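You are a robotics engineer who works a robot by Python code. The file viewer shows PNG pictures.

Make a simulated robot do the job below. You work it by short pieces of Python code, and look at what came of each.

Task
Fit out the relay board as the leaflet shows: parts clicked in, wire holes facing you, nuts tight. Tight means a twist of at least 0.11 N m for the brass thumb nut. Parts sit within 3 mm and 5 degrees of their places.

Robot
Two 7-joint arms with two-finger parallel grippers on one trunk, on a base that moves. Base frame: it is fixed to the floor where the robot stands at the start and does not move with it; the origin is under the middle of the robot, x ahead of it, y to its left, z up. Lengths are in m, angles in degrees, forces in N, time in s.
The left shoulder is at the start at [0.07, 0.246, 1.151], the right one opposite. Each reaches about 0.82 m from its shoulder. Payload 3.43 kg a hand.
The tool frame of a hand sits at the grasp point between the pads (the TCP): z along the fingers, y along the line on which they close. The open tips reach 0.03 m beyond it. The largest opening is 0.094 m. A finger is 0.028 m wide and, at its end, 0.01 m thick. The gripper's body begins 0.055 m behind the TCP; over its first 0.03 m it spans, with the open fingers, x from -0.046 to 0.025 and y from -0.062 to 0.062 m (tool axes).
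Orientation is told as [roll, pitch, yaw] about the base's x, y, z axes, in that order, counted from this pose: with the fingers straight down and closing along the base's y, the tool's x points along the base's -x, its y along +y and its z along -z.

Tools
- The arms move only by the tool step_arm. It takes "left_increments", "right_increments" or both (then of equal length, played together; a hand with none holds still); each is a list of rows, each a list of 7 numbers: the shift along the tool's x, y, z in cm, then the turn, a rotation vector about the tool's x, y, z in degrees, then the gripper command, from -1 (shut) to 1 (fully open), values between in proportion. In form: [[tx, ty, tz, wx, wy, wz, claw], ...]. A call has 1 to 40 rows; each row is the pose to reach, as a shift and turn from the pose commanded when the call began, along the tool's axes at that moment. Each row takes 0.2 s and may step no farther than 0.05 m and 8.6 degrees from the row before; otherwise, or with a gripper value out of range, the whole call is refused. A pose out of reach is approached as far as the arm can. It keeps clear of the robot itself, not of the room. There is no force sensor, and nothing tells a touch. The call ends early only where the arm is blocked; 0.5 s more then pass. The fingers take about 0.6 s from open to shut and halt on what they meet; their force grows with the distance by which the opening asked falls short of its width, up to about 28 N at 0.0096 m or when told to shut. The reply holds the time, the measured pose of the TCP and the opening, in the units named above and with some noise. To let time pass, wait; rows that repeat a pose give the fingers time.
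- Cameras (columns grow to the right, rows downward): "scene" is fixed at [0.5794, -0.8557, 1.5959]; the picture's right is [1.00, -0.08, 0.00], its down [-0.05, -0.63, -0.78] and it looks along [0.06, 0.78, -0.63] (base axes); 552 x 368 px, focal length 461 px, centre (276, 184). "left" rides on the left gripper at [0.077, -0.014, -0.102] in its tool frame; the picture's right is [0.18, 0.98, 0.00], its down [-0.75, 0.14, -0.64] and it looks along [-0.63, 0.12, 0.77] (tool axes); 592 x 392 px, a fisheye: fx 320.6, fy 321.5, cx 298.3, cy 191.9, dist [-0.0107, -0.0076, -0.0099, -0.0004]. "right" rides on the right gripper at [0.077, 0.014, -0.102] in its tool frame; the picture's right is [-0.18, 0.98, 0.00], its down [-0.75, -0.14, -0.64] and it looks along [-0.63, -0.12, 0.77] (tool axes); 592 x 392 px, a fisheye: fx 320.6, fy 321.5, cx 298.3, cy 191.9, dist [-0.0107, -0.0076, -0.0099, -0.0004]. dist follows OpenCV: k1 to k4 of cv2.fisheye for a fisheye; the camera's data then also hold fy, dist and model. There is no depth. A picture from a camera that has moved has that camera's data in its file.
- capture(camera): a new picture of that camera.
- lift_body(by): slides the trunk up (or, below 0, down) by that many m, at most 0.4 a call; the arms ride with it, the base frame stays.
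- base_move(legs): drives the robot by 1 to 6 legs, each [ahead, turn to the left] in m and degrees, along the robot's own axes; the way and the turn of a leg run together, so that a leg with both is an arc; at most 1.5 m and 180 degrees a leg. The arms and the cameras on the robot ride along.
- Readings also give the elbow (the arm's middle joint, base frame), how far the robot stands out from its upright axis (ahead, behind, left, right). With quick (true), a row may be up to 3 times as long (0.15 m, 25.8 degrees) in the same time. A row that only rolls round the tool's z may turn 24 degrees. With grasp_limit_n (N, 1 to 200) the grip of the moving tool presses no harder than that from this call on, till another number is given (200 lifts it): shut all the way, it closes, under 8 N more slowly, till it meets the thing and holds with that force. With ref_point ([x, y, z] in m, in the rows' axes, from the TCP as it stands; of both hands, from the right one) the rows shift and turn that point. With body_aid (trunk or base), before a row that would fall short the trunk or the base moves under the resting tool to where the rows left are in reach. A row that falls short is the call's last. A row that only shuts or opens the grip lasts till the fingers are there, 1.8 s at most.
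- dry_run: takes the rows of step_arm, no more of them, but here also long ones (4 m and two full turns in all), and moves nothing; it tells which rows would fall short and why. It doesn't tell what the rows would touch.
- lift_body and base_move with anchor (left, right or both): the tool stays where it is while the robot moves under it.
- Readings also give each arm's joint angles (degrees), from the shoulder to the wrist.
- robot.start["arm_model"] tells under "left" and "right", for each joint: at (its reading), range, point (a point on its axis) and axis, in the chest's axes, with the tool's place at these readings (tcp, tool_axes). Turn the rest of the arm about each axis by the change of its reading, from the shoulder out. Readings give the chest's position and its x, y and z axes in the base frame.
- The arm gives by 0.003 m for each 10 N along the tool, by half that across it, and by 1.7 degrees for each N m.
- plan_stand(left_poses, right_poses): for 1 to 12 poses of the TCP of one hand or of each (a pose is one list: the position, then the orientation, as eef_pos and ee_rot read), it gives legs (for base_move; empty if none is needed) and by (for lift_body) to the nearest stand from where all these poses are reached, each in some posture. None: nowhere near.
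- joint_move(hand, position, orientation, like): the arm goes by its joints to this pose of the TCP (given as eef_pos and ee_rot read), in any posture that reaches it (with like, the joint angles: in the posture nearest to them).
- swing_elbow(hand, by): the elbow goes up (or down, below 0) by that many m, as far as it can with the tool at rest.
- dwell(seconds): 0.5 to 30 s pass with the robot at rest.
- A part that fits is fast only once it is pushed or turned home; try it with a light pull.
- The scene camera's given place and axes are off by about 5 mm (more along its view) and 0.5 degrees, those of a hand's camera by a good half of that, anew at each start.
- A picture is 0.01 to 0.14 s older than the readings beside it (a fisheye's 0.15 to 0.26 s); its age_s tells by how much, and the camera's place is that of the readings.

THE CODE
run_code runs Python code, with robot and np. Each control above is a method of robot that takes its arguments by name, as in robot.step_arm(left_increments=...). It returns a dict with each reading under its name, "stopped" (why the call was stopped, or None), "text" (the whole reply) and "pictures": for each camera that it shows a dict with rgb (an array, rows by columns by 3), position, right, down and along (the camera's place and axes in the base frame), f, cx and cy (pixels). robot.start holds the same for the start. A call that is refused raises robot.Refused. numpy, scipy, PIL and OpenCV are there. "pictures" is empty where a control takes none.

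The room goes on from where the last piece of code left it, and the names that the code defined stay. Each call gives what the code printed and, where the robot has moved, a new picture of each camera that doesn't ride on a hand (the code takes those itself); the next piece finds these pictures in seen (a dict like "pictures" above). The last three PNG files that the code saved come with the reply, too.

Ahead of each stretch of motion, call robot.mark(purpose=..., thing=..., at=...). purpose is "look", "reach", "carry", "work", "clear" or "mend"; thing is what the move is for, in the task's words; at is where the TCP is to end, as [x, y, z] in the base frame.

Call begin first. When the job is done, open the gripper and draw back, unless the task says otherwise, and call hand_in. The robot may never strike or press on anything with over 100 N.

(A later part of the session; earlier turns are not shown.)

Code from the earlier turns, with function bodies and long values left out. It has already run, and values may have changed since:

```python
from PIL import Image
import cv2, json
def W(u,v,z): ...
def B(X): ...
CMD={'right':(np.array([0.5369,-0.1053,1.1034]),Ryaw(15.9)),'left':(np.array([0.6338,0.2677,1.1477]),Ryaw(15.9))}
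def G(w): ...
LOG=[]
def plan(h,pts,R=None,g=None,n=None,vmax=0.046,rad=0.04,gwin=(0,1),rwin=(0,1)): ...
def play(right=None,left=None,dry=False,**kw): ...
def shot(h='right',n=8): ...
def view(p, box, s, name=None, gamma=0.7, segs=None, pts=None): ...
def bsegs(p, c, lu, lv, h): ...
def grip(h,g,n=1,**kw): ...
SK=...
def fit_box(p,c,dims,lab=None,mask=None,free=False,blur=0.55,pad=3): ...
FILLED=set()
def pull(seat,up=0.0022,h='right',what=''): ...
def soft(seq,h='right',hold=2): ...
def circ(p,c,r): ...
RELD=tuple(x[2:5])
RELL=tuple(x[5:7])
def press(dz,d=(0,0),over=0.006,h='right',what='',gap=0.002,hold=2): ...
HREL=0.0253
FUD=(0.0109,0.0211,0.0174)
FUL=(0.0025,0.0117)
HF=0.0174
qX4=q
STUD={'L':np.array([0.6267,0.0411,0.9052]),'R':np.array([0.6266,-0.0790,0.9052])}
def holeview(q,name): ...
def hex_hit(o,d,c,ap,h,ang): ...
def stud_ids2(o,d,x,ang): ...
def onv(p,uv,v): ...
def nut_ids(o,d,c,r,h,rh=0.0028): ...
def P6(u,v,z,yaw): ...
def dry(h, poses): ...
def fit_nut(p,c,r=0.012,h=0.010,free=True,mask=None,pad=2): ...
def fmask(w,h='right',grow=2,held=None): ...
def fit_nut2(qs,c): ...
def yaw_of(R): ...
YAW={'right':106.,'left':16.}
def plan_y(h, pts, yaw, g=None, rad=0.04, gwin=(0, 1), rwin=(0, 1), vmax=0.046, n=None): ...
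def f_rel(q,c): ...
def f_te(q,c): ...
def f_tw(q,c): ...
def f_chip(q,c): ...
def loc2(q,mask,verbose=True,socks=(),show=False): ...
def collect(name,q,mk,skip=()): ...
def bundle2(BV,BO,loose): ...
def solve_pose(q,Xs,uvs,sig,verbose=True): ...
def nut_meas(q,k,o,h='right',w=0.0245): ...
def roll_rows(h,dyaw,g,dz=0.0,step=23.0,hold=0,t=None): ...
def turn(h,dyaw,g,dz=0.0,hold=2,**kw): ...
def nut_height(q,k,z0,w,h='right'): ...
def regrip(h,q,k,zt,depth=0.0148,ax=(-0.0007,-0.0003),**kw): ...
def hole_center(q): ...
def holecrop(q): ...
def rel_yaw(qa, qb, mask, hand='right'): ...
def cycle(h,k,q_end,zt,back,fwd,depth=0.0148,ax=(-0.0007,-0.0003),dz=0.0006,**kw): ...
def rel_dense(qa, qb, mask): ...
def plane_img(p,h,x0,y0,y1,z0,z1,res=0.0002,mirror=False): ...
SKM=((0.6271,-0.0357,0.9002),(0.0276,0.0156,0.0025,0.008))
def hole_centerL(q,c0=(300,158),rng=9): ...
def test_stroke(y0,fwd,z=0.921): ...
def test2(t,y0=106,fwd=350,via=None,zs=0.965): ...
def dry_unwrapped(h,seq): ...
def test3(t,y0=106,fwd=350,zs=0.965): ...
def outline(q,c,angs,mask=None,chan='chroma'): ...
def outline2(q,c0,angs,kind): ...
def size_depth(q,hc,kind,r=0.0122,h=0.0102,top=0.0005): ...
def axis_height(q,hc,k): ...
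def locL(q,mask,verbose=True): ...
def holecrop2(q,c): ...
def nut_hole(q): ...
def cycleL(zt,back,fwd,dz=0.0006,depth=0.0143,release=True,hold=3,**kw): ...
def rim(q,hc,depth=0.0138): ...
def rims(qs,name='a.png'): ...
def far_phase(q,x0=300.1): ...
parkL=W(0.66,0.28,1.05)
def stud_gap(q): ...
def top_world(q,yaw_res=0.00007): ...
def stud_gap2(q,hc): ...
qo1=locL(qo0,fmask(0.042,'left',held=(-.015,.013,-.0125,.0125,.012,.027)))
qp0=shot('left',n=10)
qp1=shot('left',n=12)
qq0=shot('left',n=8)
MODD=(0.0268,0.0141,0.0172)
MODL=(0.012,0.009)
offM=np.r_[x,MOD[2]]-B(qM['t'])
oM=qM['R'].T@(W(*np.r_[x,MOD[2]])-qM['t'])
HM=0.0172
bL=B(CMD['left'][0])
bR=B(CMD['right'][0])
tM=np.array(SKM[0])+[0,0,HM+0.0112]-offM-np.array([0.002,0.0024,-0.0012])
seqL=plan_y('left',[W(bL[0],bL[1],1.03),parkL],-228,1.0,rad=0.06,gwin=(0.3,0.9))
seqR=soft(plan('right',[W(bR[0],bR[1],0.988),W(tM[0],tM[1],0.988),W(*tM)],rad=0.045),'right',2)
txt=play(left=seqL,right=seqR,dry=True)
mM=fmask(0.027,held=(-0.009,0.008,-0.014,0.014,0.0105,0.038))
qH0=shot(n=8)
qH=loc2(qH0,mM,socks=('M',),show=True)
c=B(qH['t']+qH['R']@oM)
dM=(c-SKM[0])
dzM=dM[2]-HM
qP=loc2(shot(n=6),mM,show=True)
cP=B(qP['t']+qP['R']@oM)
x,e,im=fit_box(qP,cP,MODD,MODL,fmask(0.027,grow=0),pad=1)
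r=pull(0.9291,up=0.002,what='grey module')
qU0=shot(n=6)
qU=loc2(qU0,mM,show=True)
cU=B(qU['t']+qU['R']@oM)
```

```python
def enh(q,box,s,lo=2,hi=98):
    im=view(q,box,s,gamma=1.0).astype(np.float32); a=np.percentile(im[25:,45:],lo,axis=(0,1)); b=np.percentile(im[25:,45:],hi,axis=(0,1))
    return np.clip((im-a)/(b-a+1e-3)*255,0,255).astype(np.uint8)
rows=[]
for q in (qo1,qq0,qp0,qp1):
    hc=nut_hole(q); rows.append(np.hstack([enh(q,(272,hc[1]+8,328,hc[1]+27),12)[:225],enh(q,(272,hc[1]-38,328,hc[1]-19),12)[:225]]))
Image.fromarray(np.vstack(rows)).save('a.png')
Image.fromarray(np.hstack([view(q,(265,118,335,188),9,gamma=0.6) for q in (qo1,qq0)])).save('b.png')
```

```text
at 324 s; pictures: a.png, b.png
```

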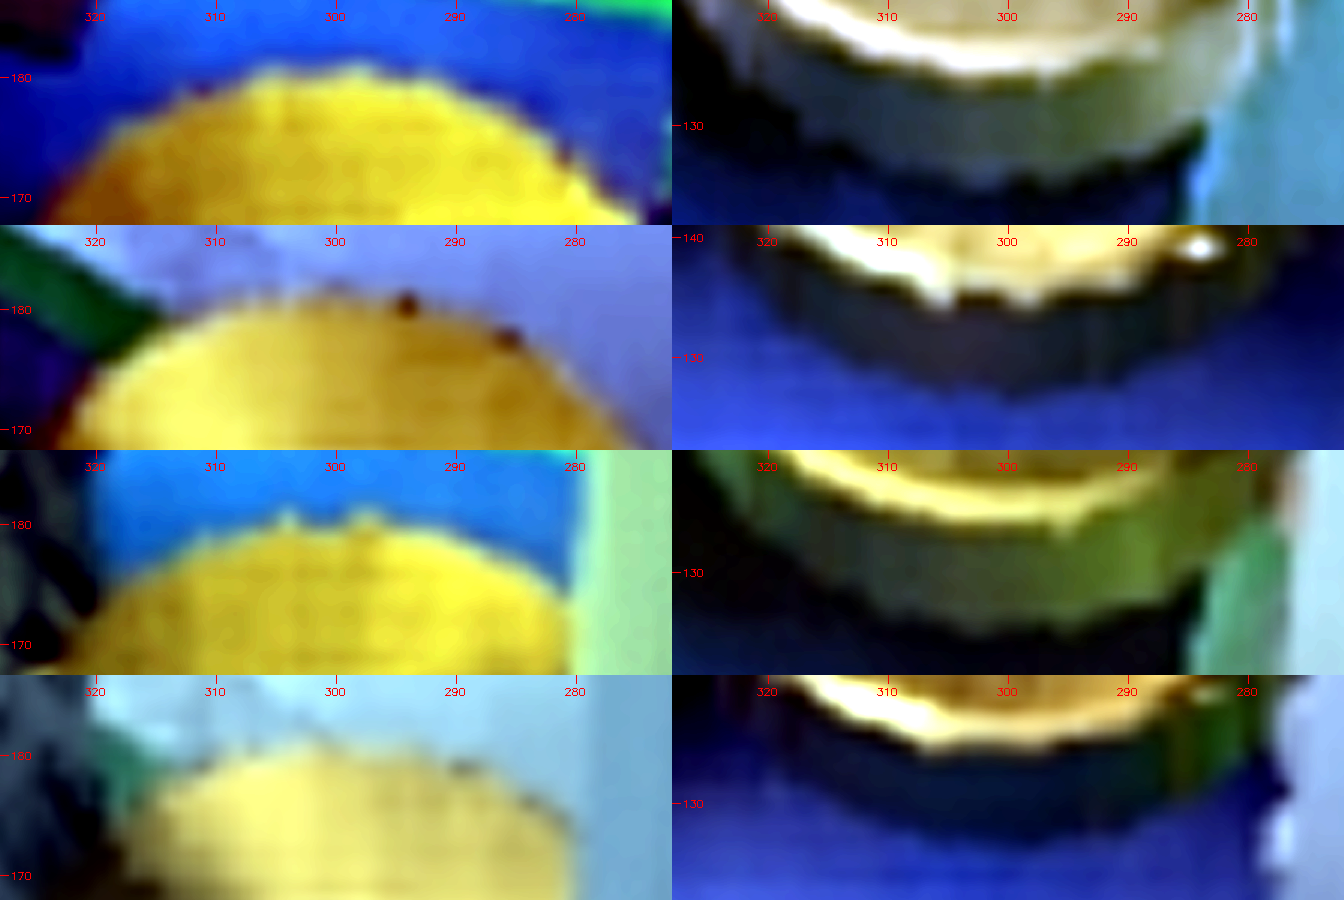

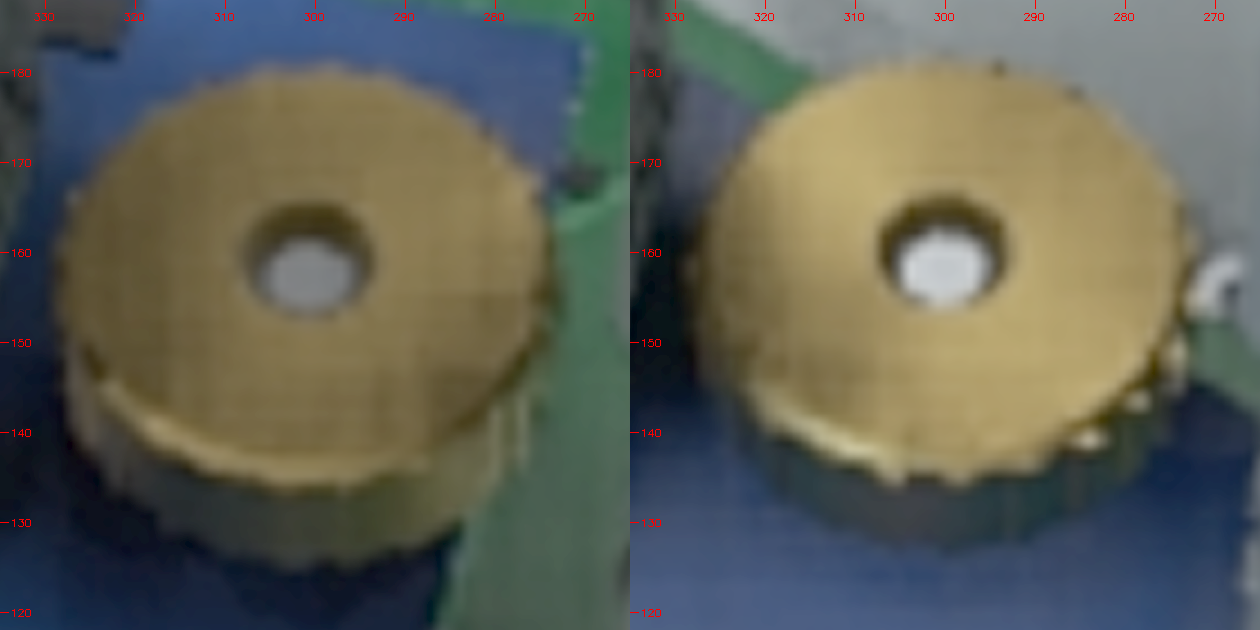

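```python
FILLED.add('M'); bR=B(CMD['right'][0]); parkR=W(0.56,-0.21,1.08)
seqR=soft(plan_y('right',[W(bR[0],bR[1],1.04),parkR],0,1.0,rad=0.06,gwin=(0.25,0.8),rwin=(0.15,1)),'right',2)
txt=play(right=seqR,dry=True); print(len(seqR),txt); assert txt.startswith('every row')
robot.mark(purpose='clear',thing='grey module',at=parkR.tolist())
grip('right',G(0.036)); qV=shot(n=4)
seqR=soft(plan_y('right',[W(bR[0],bR[1],1.04),parkR],0,1.0,rad=0.06,gwin=(0.25,0.8),rwin=(0.15,1)),'right',2)
r=play(right=seqR); YAW['right']=0.0
qF=shot(n=10); SF=shot('scene',n=10)
view(qF,(0,0,592,392),2.5,'a.png',gamma=0.85)
Image.fromarray(cv2.resize(SF['rgb'][120:230,195:335],None,fx=8,fy=8,interpolation=cv2.INTER_CUBIC)).save('b.png')
view(qV,(225,90,375,205),6,'c.png',gamma=0.6)
```

```text
16 right hand would fall short: row 11, 12, 13, 14, 15, 16 (row 11: joint 4 at its end (1 is at the shoulder); short by 0.018 m and 5.0 degrees; the last pose is in reach with the trunk moved by -0.05 m; with body_aid the robot looks for a place from which the rows are in reach)
Traceback (most recent call last):
  File "code133", line 3, in <module>
    txt=play(right=seqR,dry=True); print(len(seqR),txt); assert txt.startswith('every row')
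                                                                ~~~~~~~~~~~~~~^^^^^^^^^^^^^
AssertionError
at 324 s; pictures: scene
```

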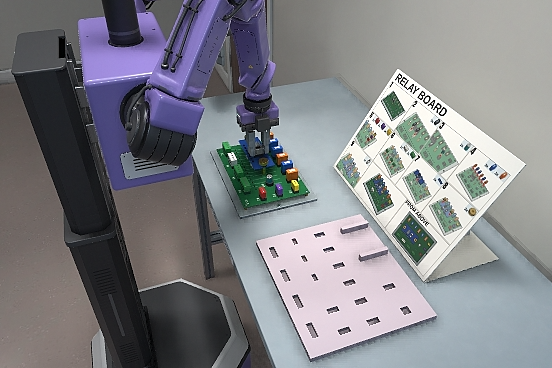

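```python
ok=None
for p,yw in (((0.60,-0.22,1.07),0),((0.62,-0.22,1.07),0),((0.64,-0.22,1.07),0)):
    seqR=soft(plan_y('right',[W(bR[0],bR[1],1.04),W(*p)],yw,1.0,rad=0.06,gwin=(0.25,0.8),rwin=(0.15,1)),'right',2)
    txt=play(right=seqR,dry=True); print(p,len(seqR),txt[:120])
    if txt.startswith('every row'): ok=(p,yw); break
assert ok; parkR=W(*ok[0])
robot.mark(purpose='clear',thing='grey module',at=parkR.tolist())
grip('right',G(0.036)); qV=shot(n=4)
seqR=soft(plan_y('right',[W(bR[0],bR[1],1.04),parkR],ok[1],1.0,rad=0.06,gwin=(0.25,0.8),rwin=(0.15,1)),'right',2)
r=play(right=seqR); YAW['right']=float(ok[1])
qF=shot(n=10); SF=shot('scene',n=10)
view(qF,(0,0,592,392),2.5,'a.png',gamma=0.85)
Image.fromarray(cv2.resize(SF['rgb'][120:230,195:335],None,fx=8,fy=8,interpolation=cv2.INTER_CUBIC)).save('b.png')
view(qV,(225,90,375,205),6,'c.png',gamma=0.6)
```

```text
(0.6, -0.22, 1.07) 16 every row is in reach
right t 324.5 cmd [ 0.6261 -0.038   0.9311] read-cmd mm [0.8 1.8 0.9] rot [-0.1, 0.1, -73.7] w 0.036
cam tcp - cmd mm [1.4 0.8 1.1] [  0.05   0.14 -73.66]
right t 327.8 cmd [ 0.6  -0.22  1.07] read-cmd mm [ 0.2 -0.6 -0.3] rot [0.2, 0.0, 0.1] w 0.0938
cam tcp - cmd mm [ 0.1  1.7 -0.2] [0.21 0.04 0.27]
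at 328 s; pictures: scene, a.png, b.png, c.png
```

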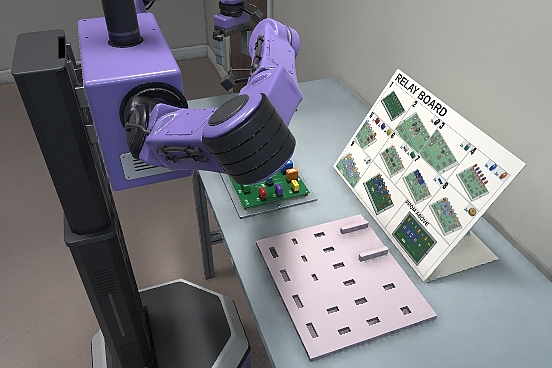

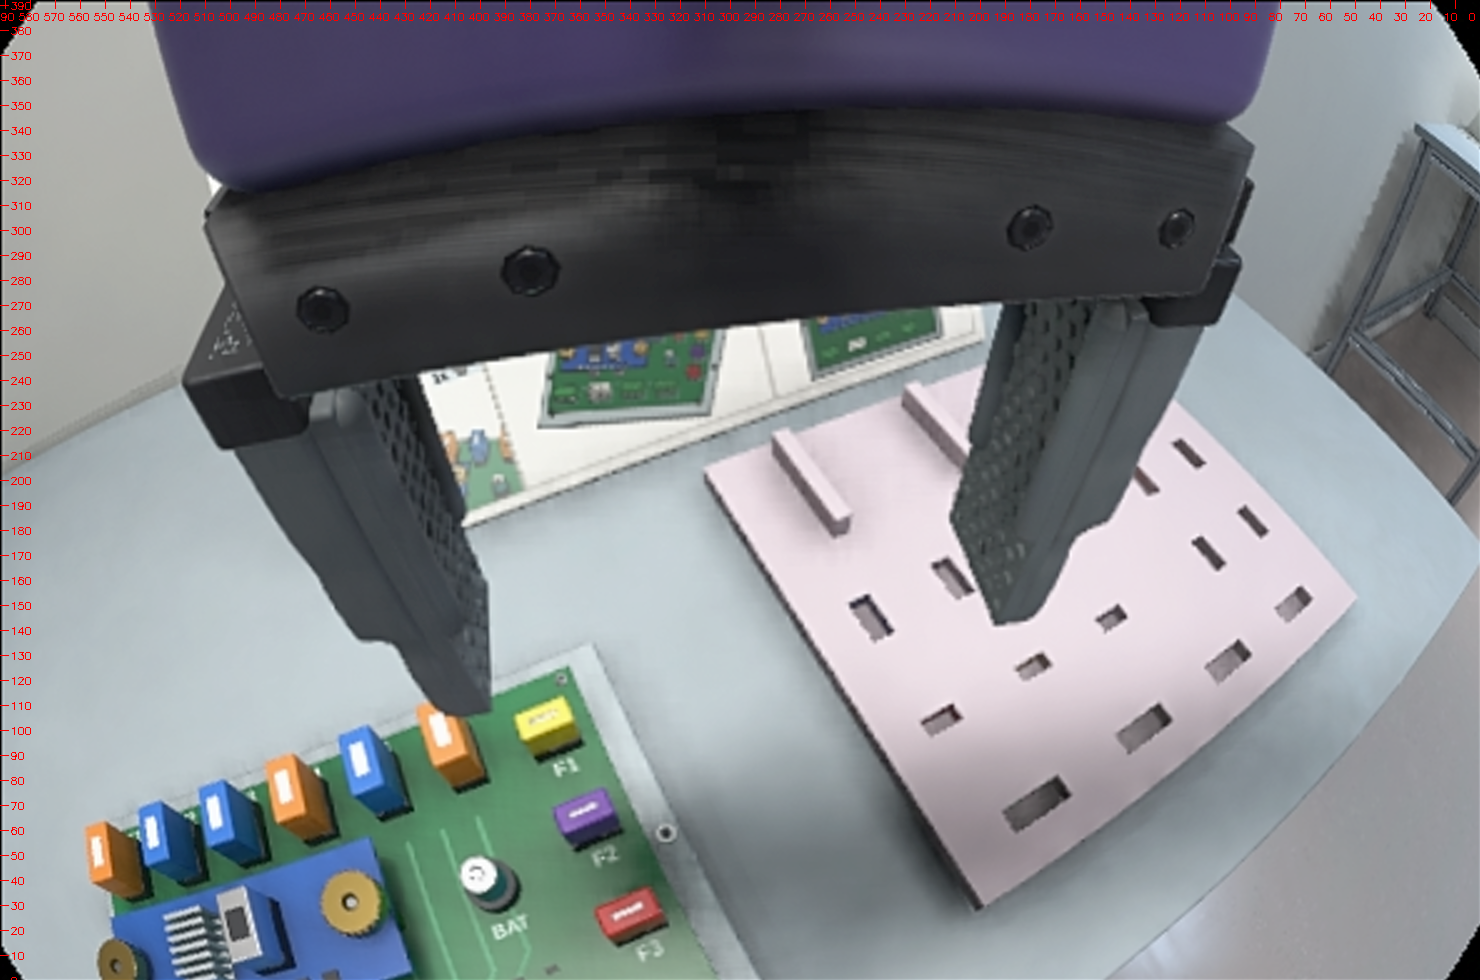

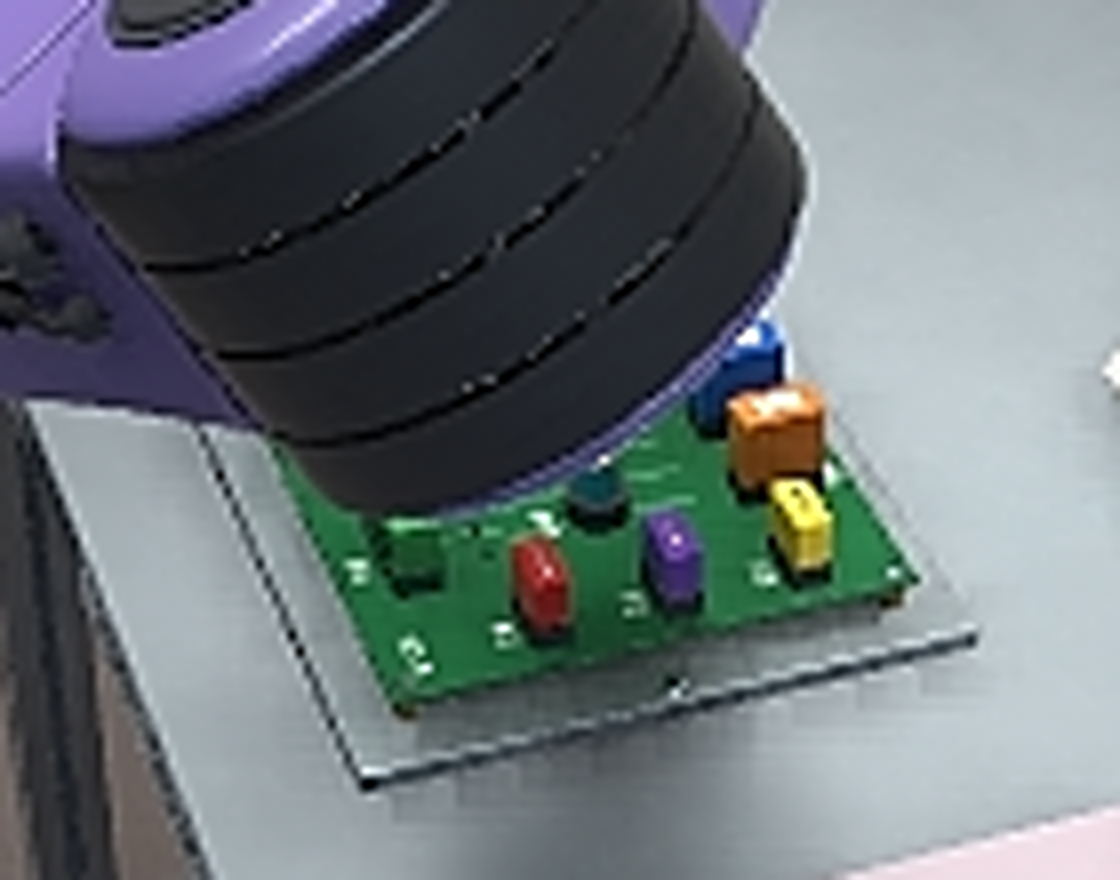

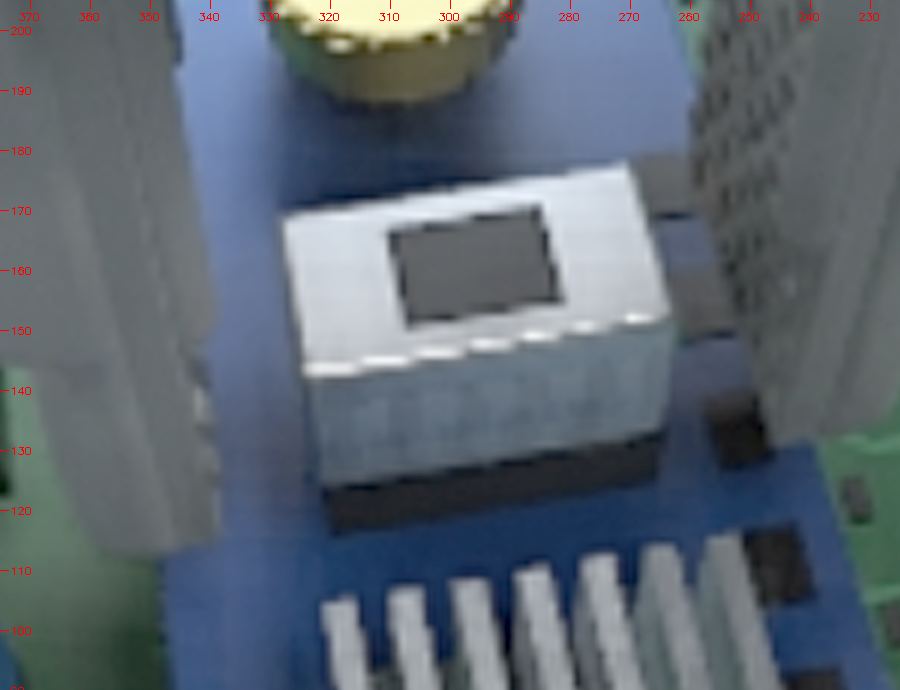

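```python
mF=fmask(0.094); qFl=loc2(qF,mF,show=True)
segs=[]
for k in ('K1','K2','K3','K4','K5','K6'):
    c=np.array(SK[k][0])+[0,0,HREL]; x,e,_=fit_box(qFl,c,RELD,RELL,mF); print(k,np.round((x-c[:2])*1000,1),end='; '); segs+=bsegs(qFl,c,RELD[0],RELD[1],0.0001)
for k in ('F1','F2','F3'):
    c=np.array(SK[k][0])+[0,0,HF]; x,e,_=fit_box(qFl,c,FUD,FUL,mF); print(k,np.round((x-c[:2])*1000,1),end='; '); segs+=bsegs(qFl,c,FUD[0],FUD[1],0.0001)
c=np.array(SKM[0])+[0,0,HM]; x,e,_=fit_box(qFl,c,MODD,MODL,mF); print('module',np.round((x-c[:2])*1000,1)); segs+=bsegs(qFl,c,MODD[0],MODD[1],0.0001)
for k in 'LR': segs.append(circ(qFl,np.r_[STUD[k][:2],0.9067],0.012))
view(qFl,(315,0,570,135),5.5,'a.png',gamma=0.9,segs=segs)
view(qX4,(0,0,592,392),2.2,'b.png',gamma=0.8)
print(LOG[-1]['left_gripper_width'],LOG[-1]['right_gripper_width'],B(LOG[-1]['left_eef_pos']),B(LOG[-1]['right_eef_pos']),sorted(FILLED))
print([ (r['time'],r['stopped']) for r in LOG if r['stopped']])
```

```text
loc n 13 shift mm [ 0.23  0.63 -0.85] deg [ 0.03 -0.1  -0.14] med px 0.09
   p17 [-0.03 -0.2 ];   p18 [ 0.09 -0.03];   p19 [0.03 0.1 ];   p20 [ 0.03 -0.06];   p23 [-0.08  0.06];   p24 [-0.4   0.05];   p29 [-0.07  0.15];   p35 [0.09 0.05];   K1 [ 0.03 -0.16];   K2 [ 0.09 -0.12];   K3 [-0.    0.12];   K4 [0.06 0.02];   K5 [ 0.09 -0.  ];
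true tcp [ 0.6004 -0.2178  1.0691] err mm [ 0.38  2.2  -0.95] rpy [ 0.27 -0.05  0.14]
K1 [-0.5 -0.5]; K2 [ 0.1 -0.3]; K3 [-0.5 -0.2]; K4 [-0.4 -0.2]; K5 [-0.1 -0.1]; K6 [-1.4 -0.1]; F1 [-0.1  0.3]; F2 [-0.3 -0.4]; F3 [-0.2  0.1]; module [0.2 0.5]
0.0923 0.0938 [0.6588 0.2809 1.0489] [ 0.6002 -0.2206  1.0697] ['F1', 'F2', 'F3', 'HD', 'K1', 'K2', 'K3', 'K4', 'K5', 'K6', 'M', 'X1', 'X2', 'X3', 'X4', 's0', 's1']
[]
at 328 s; pictures: a.png, b.png
```

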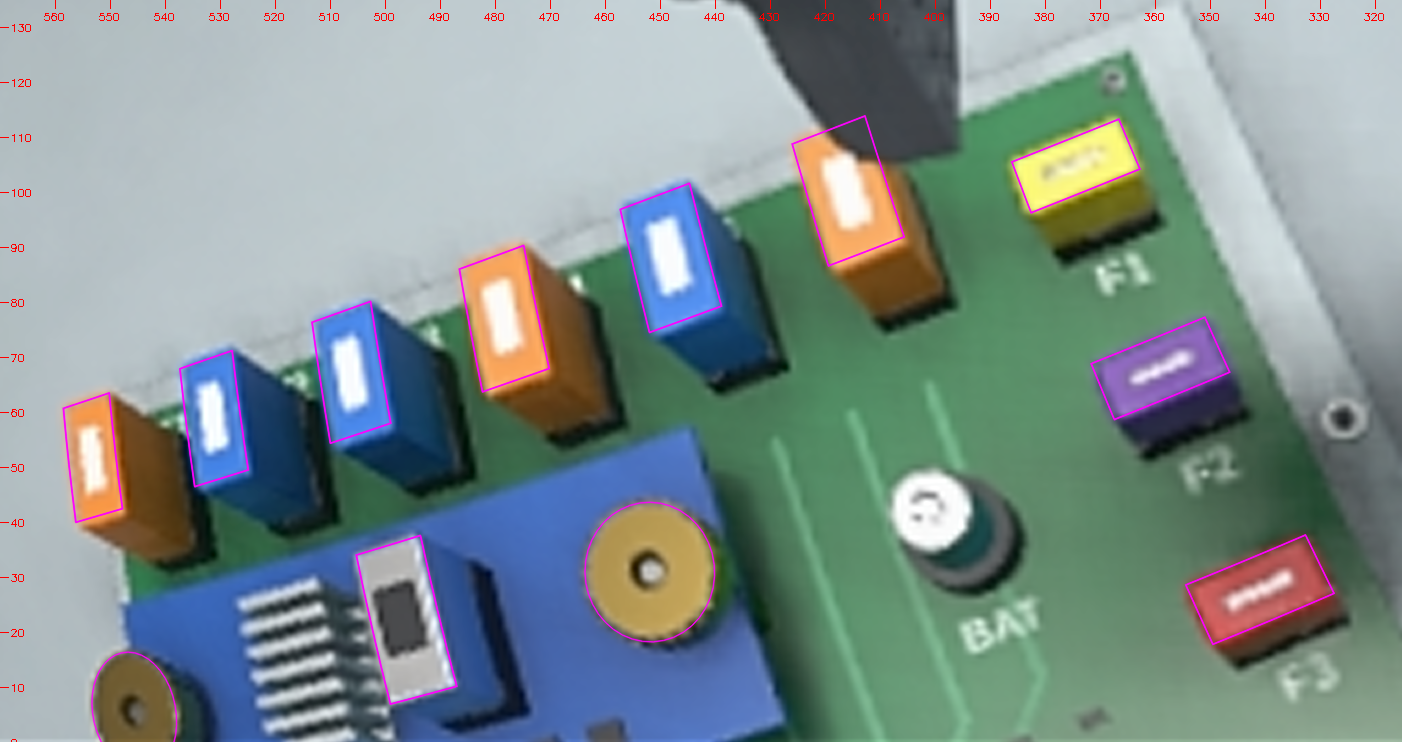

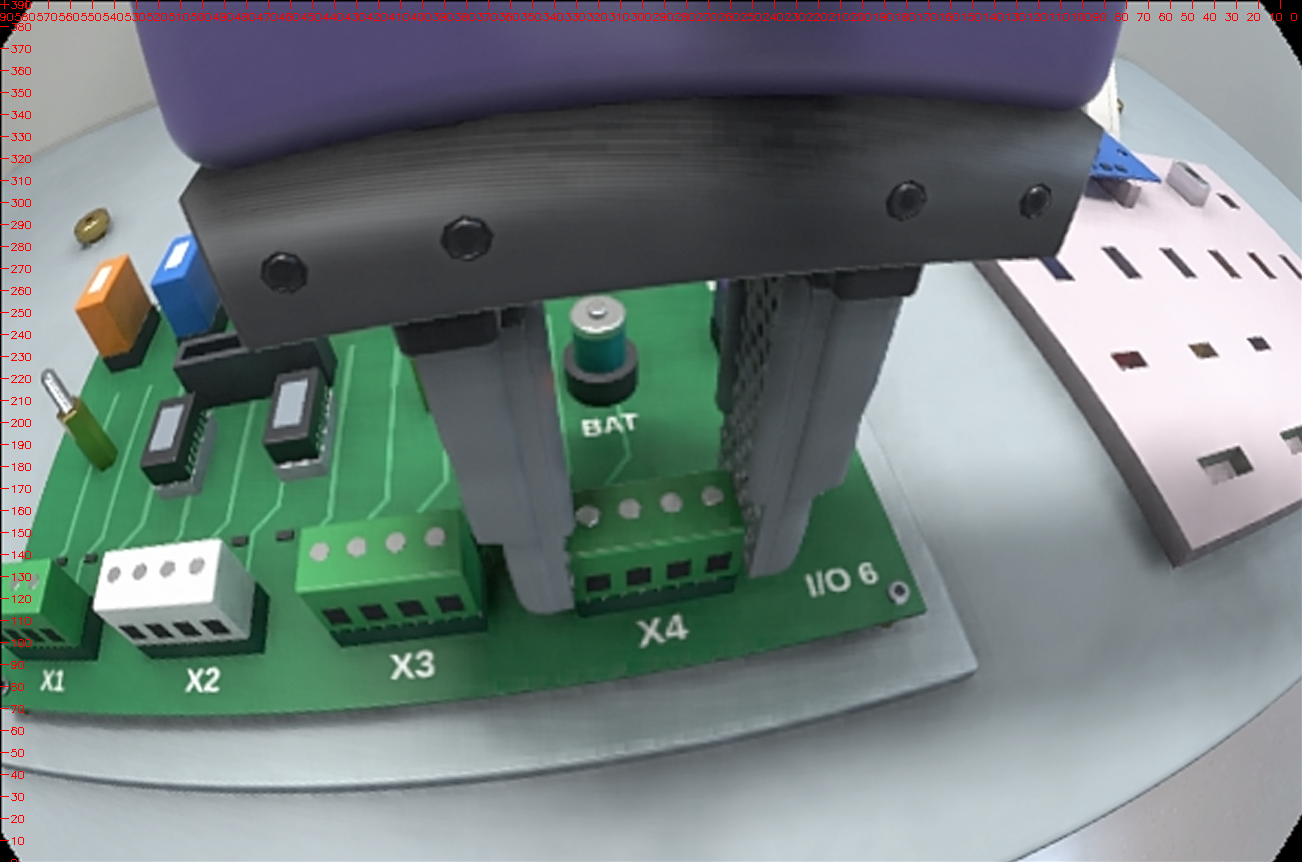

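Request:
hand_in()

```text
Handed in.
```

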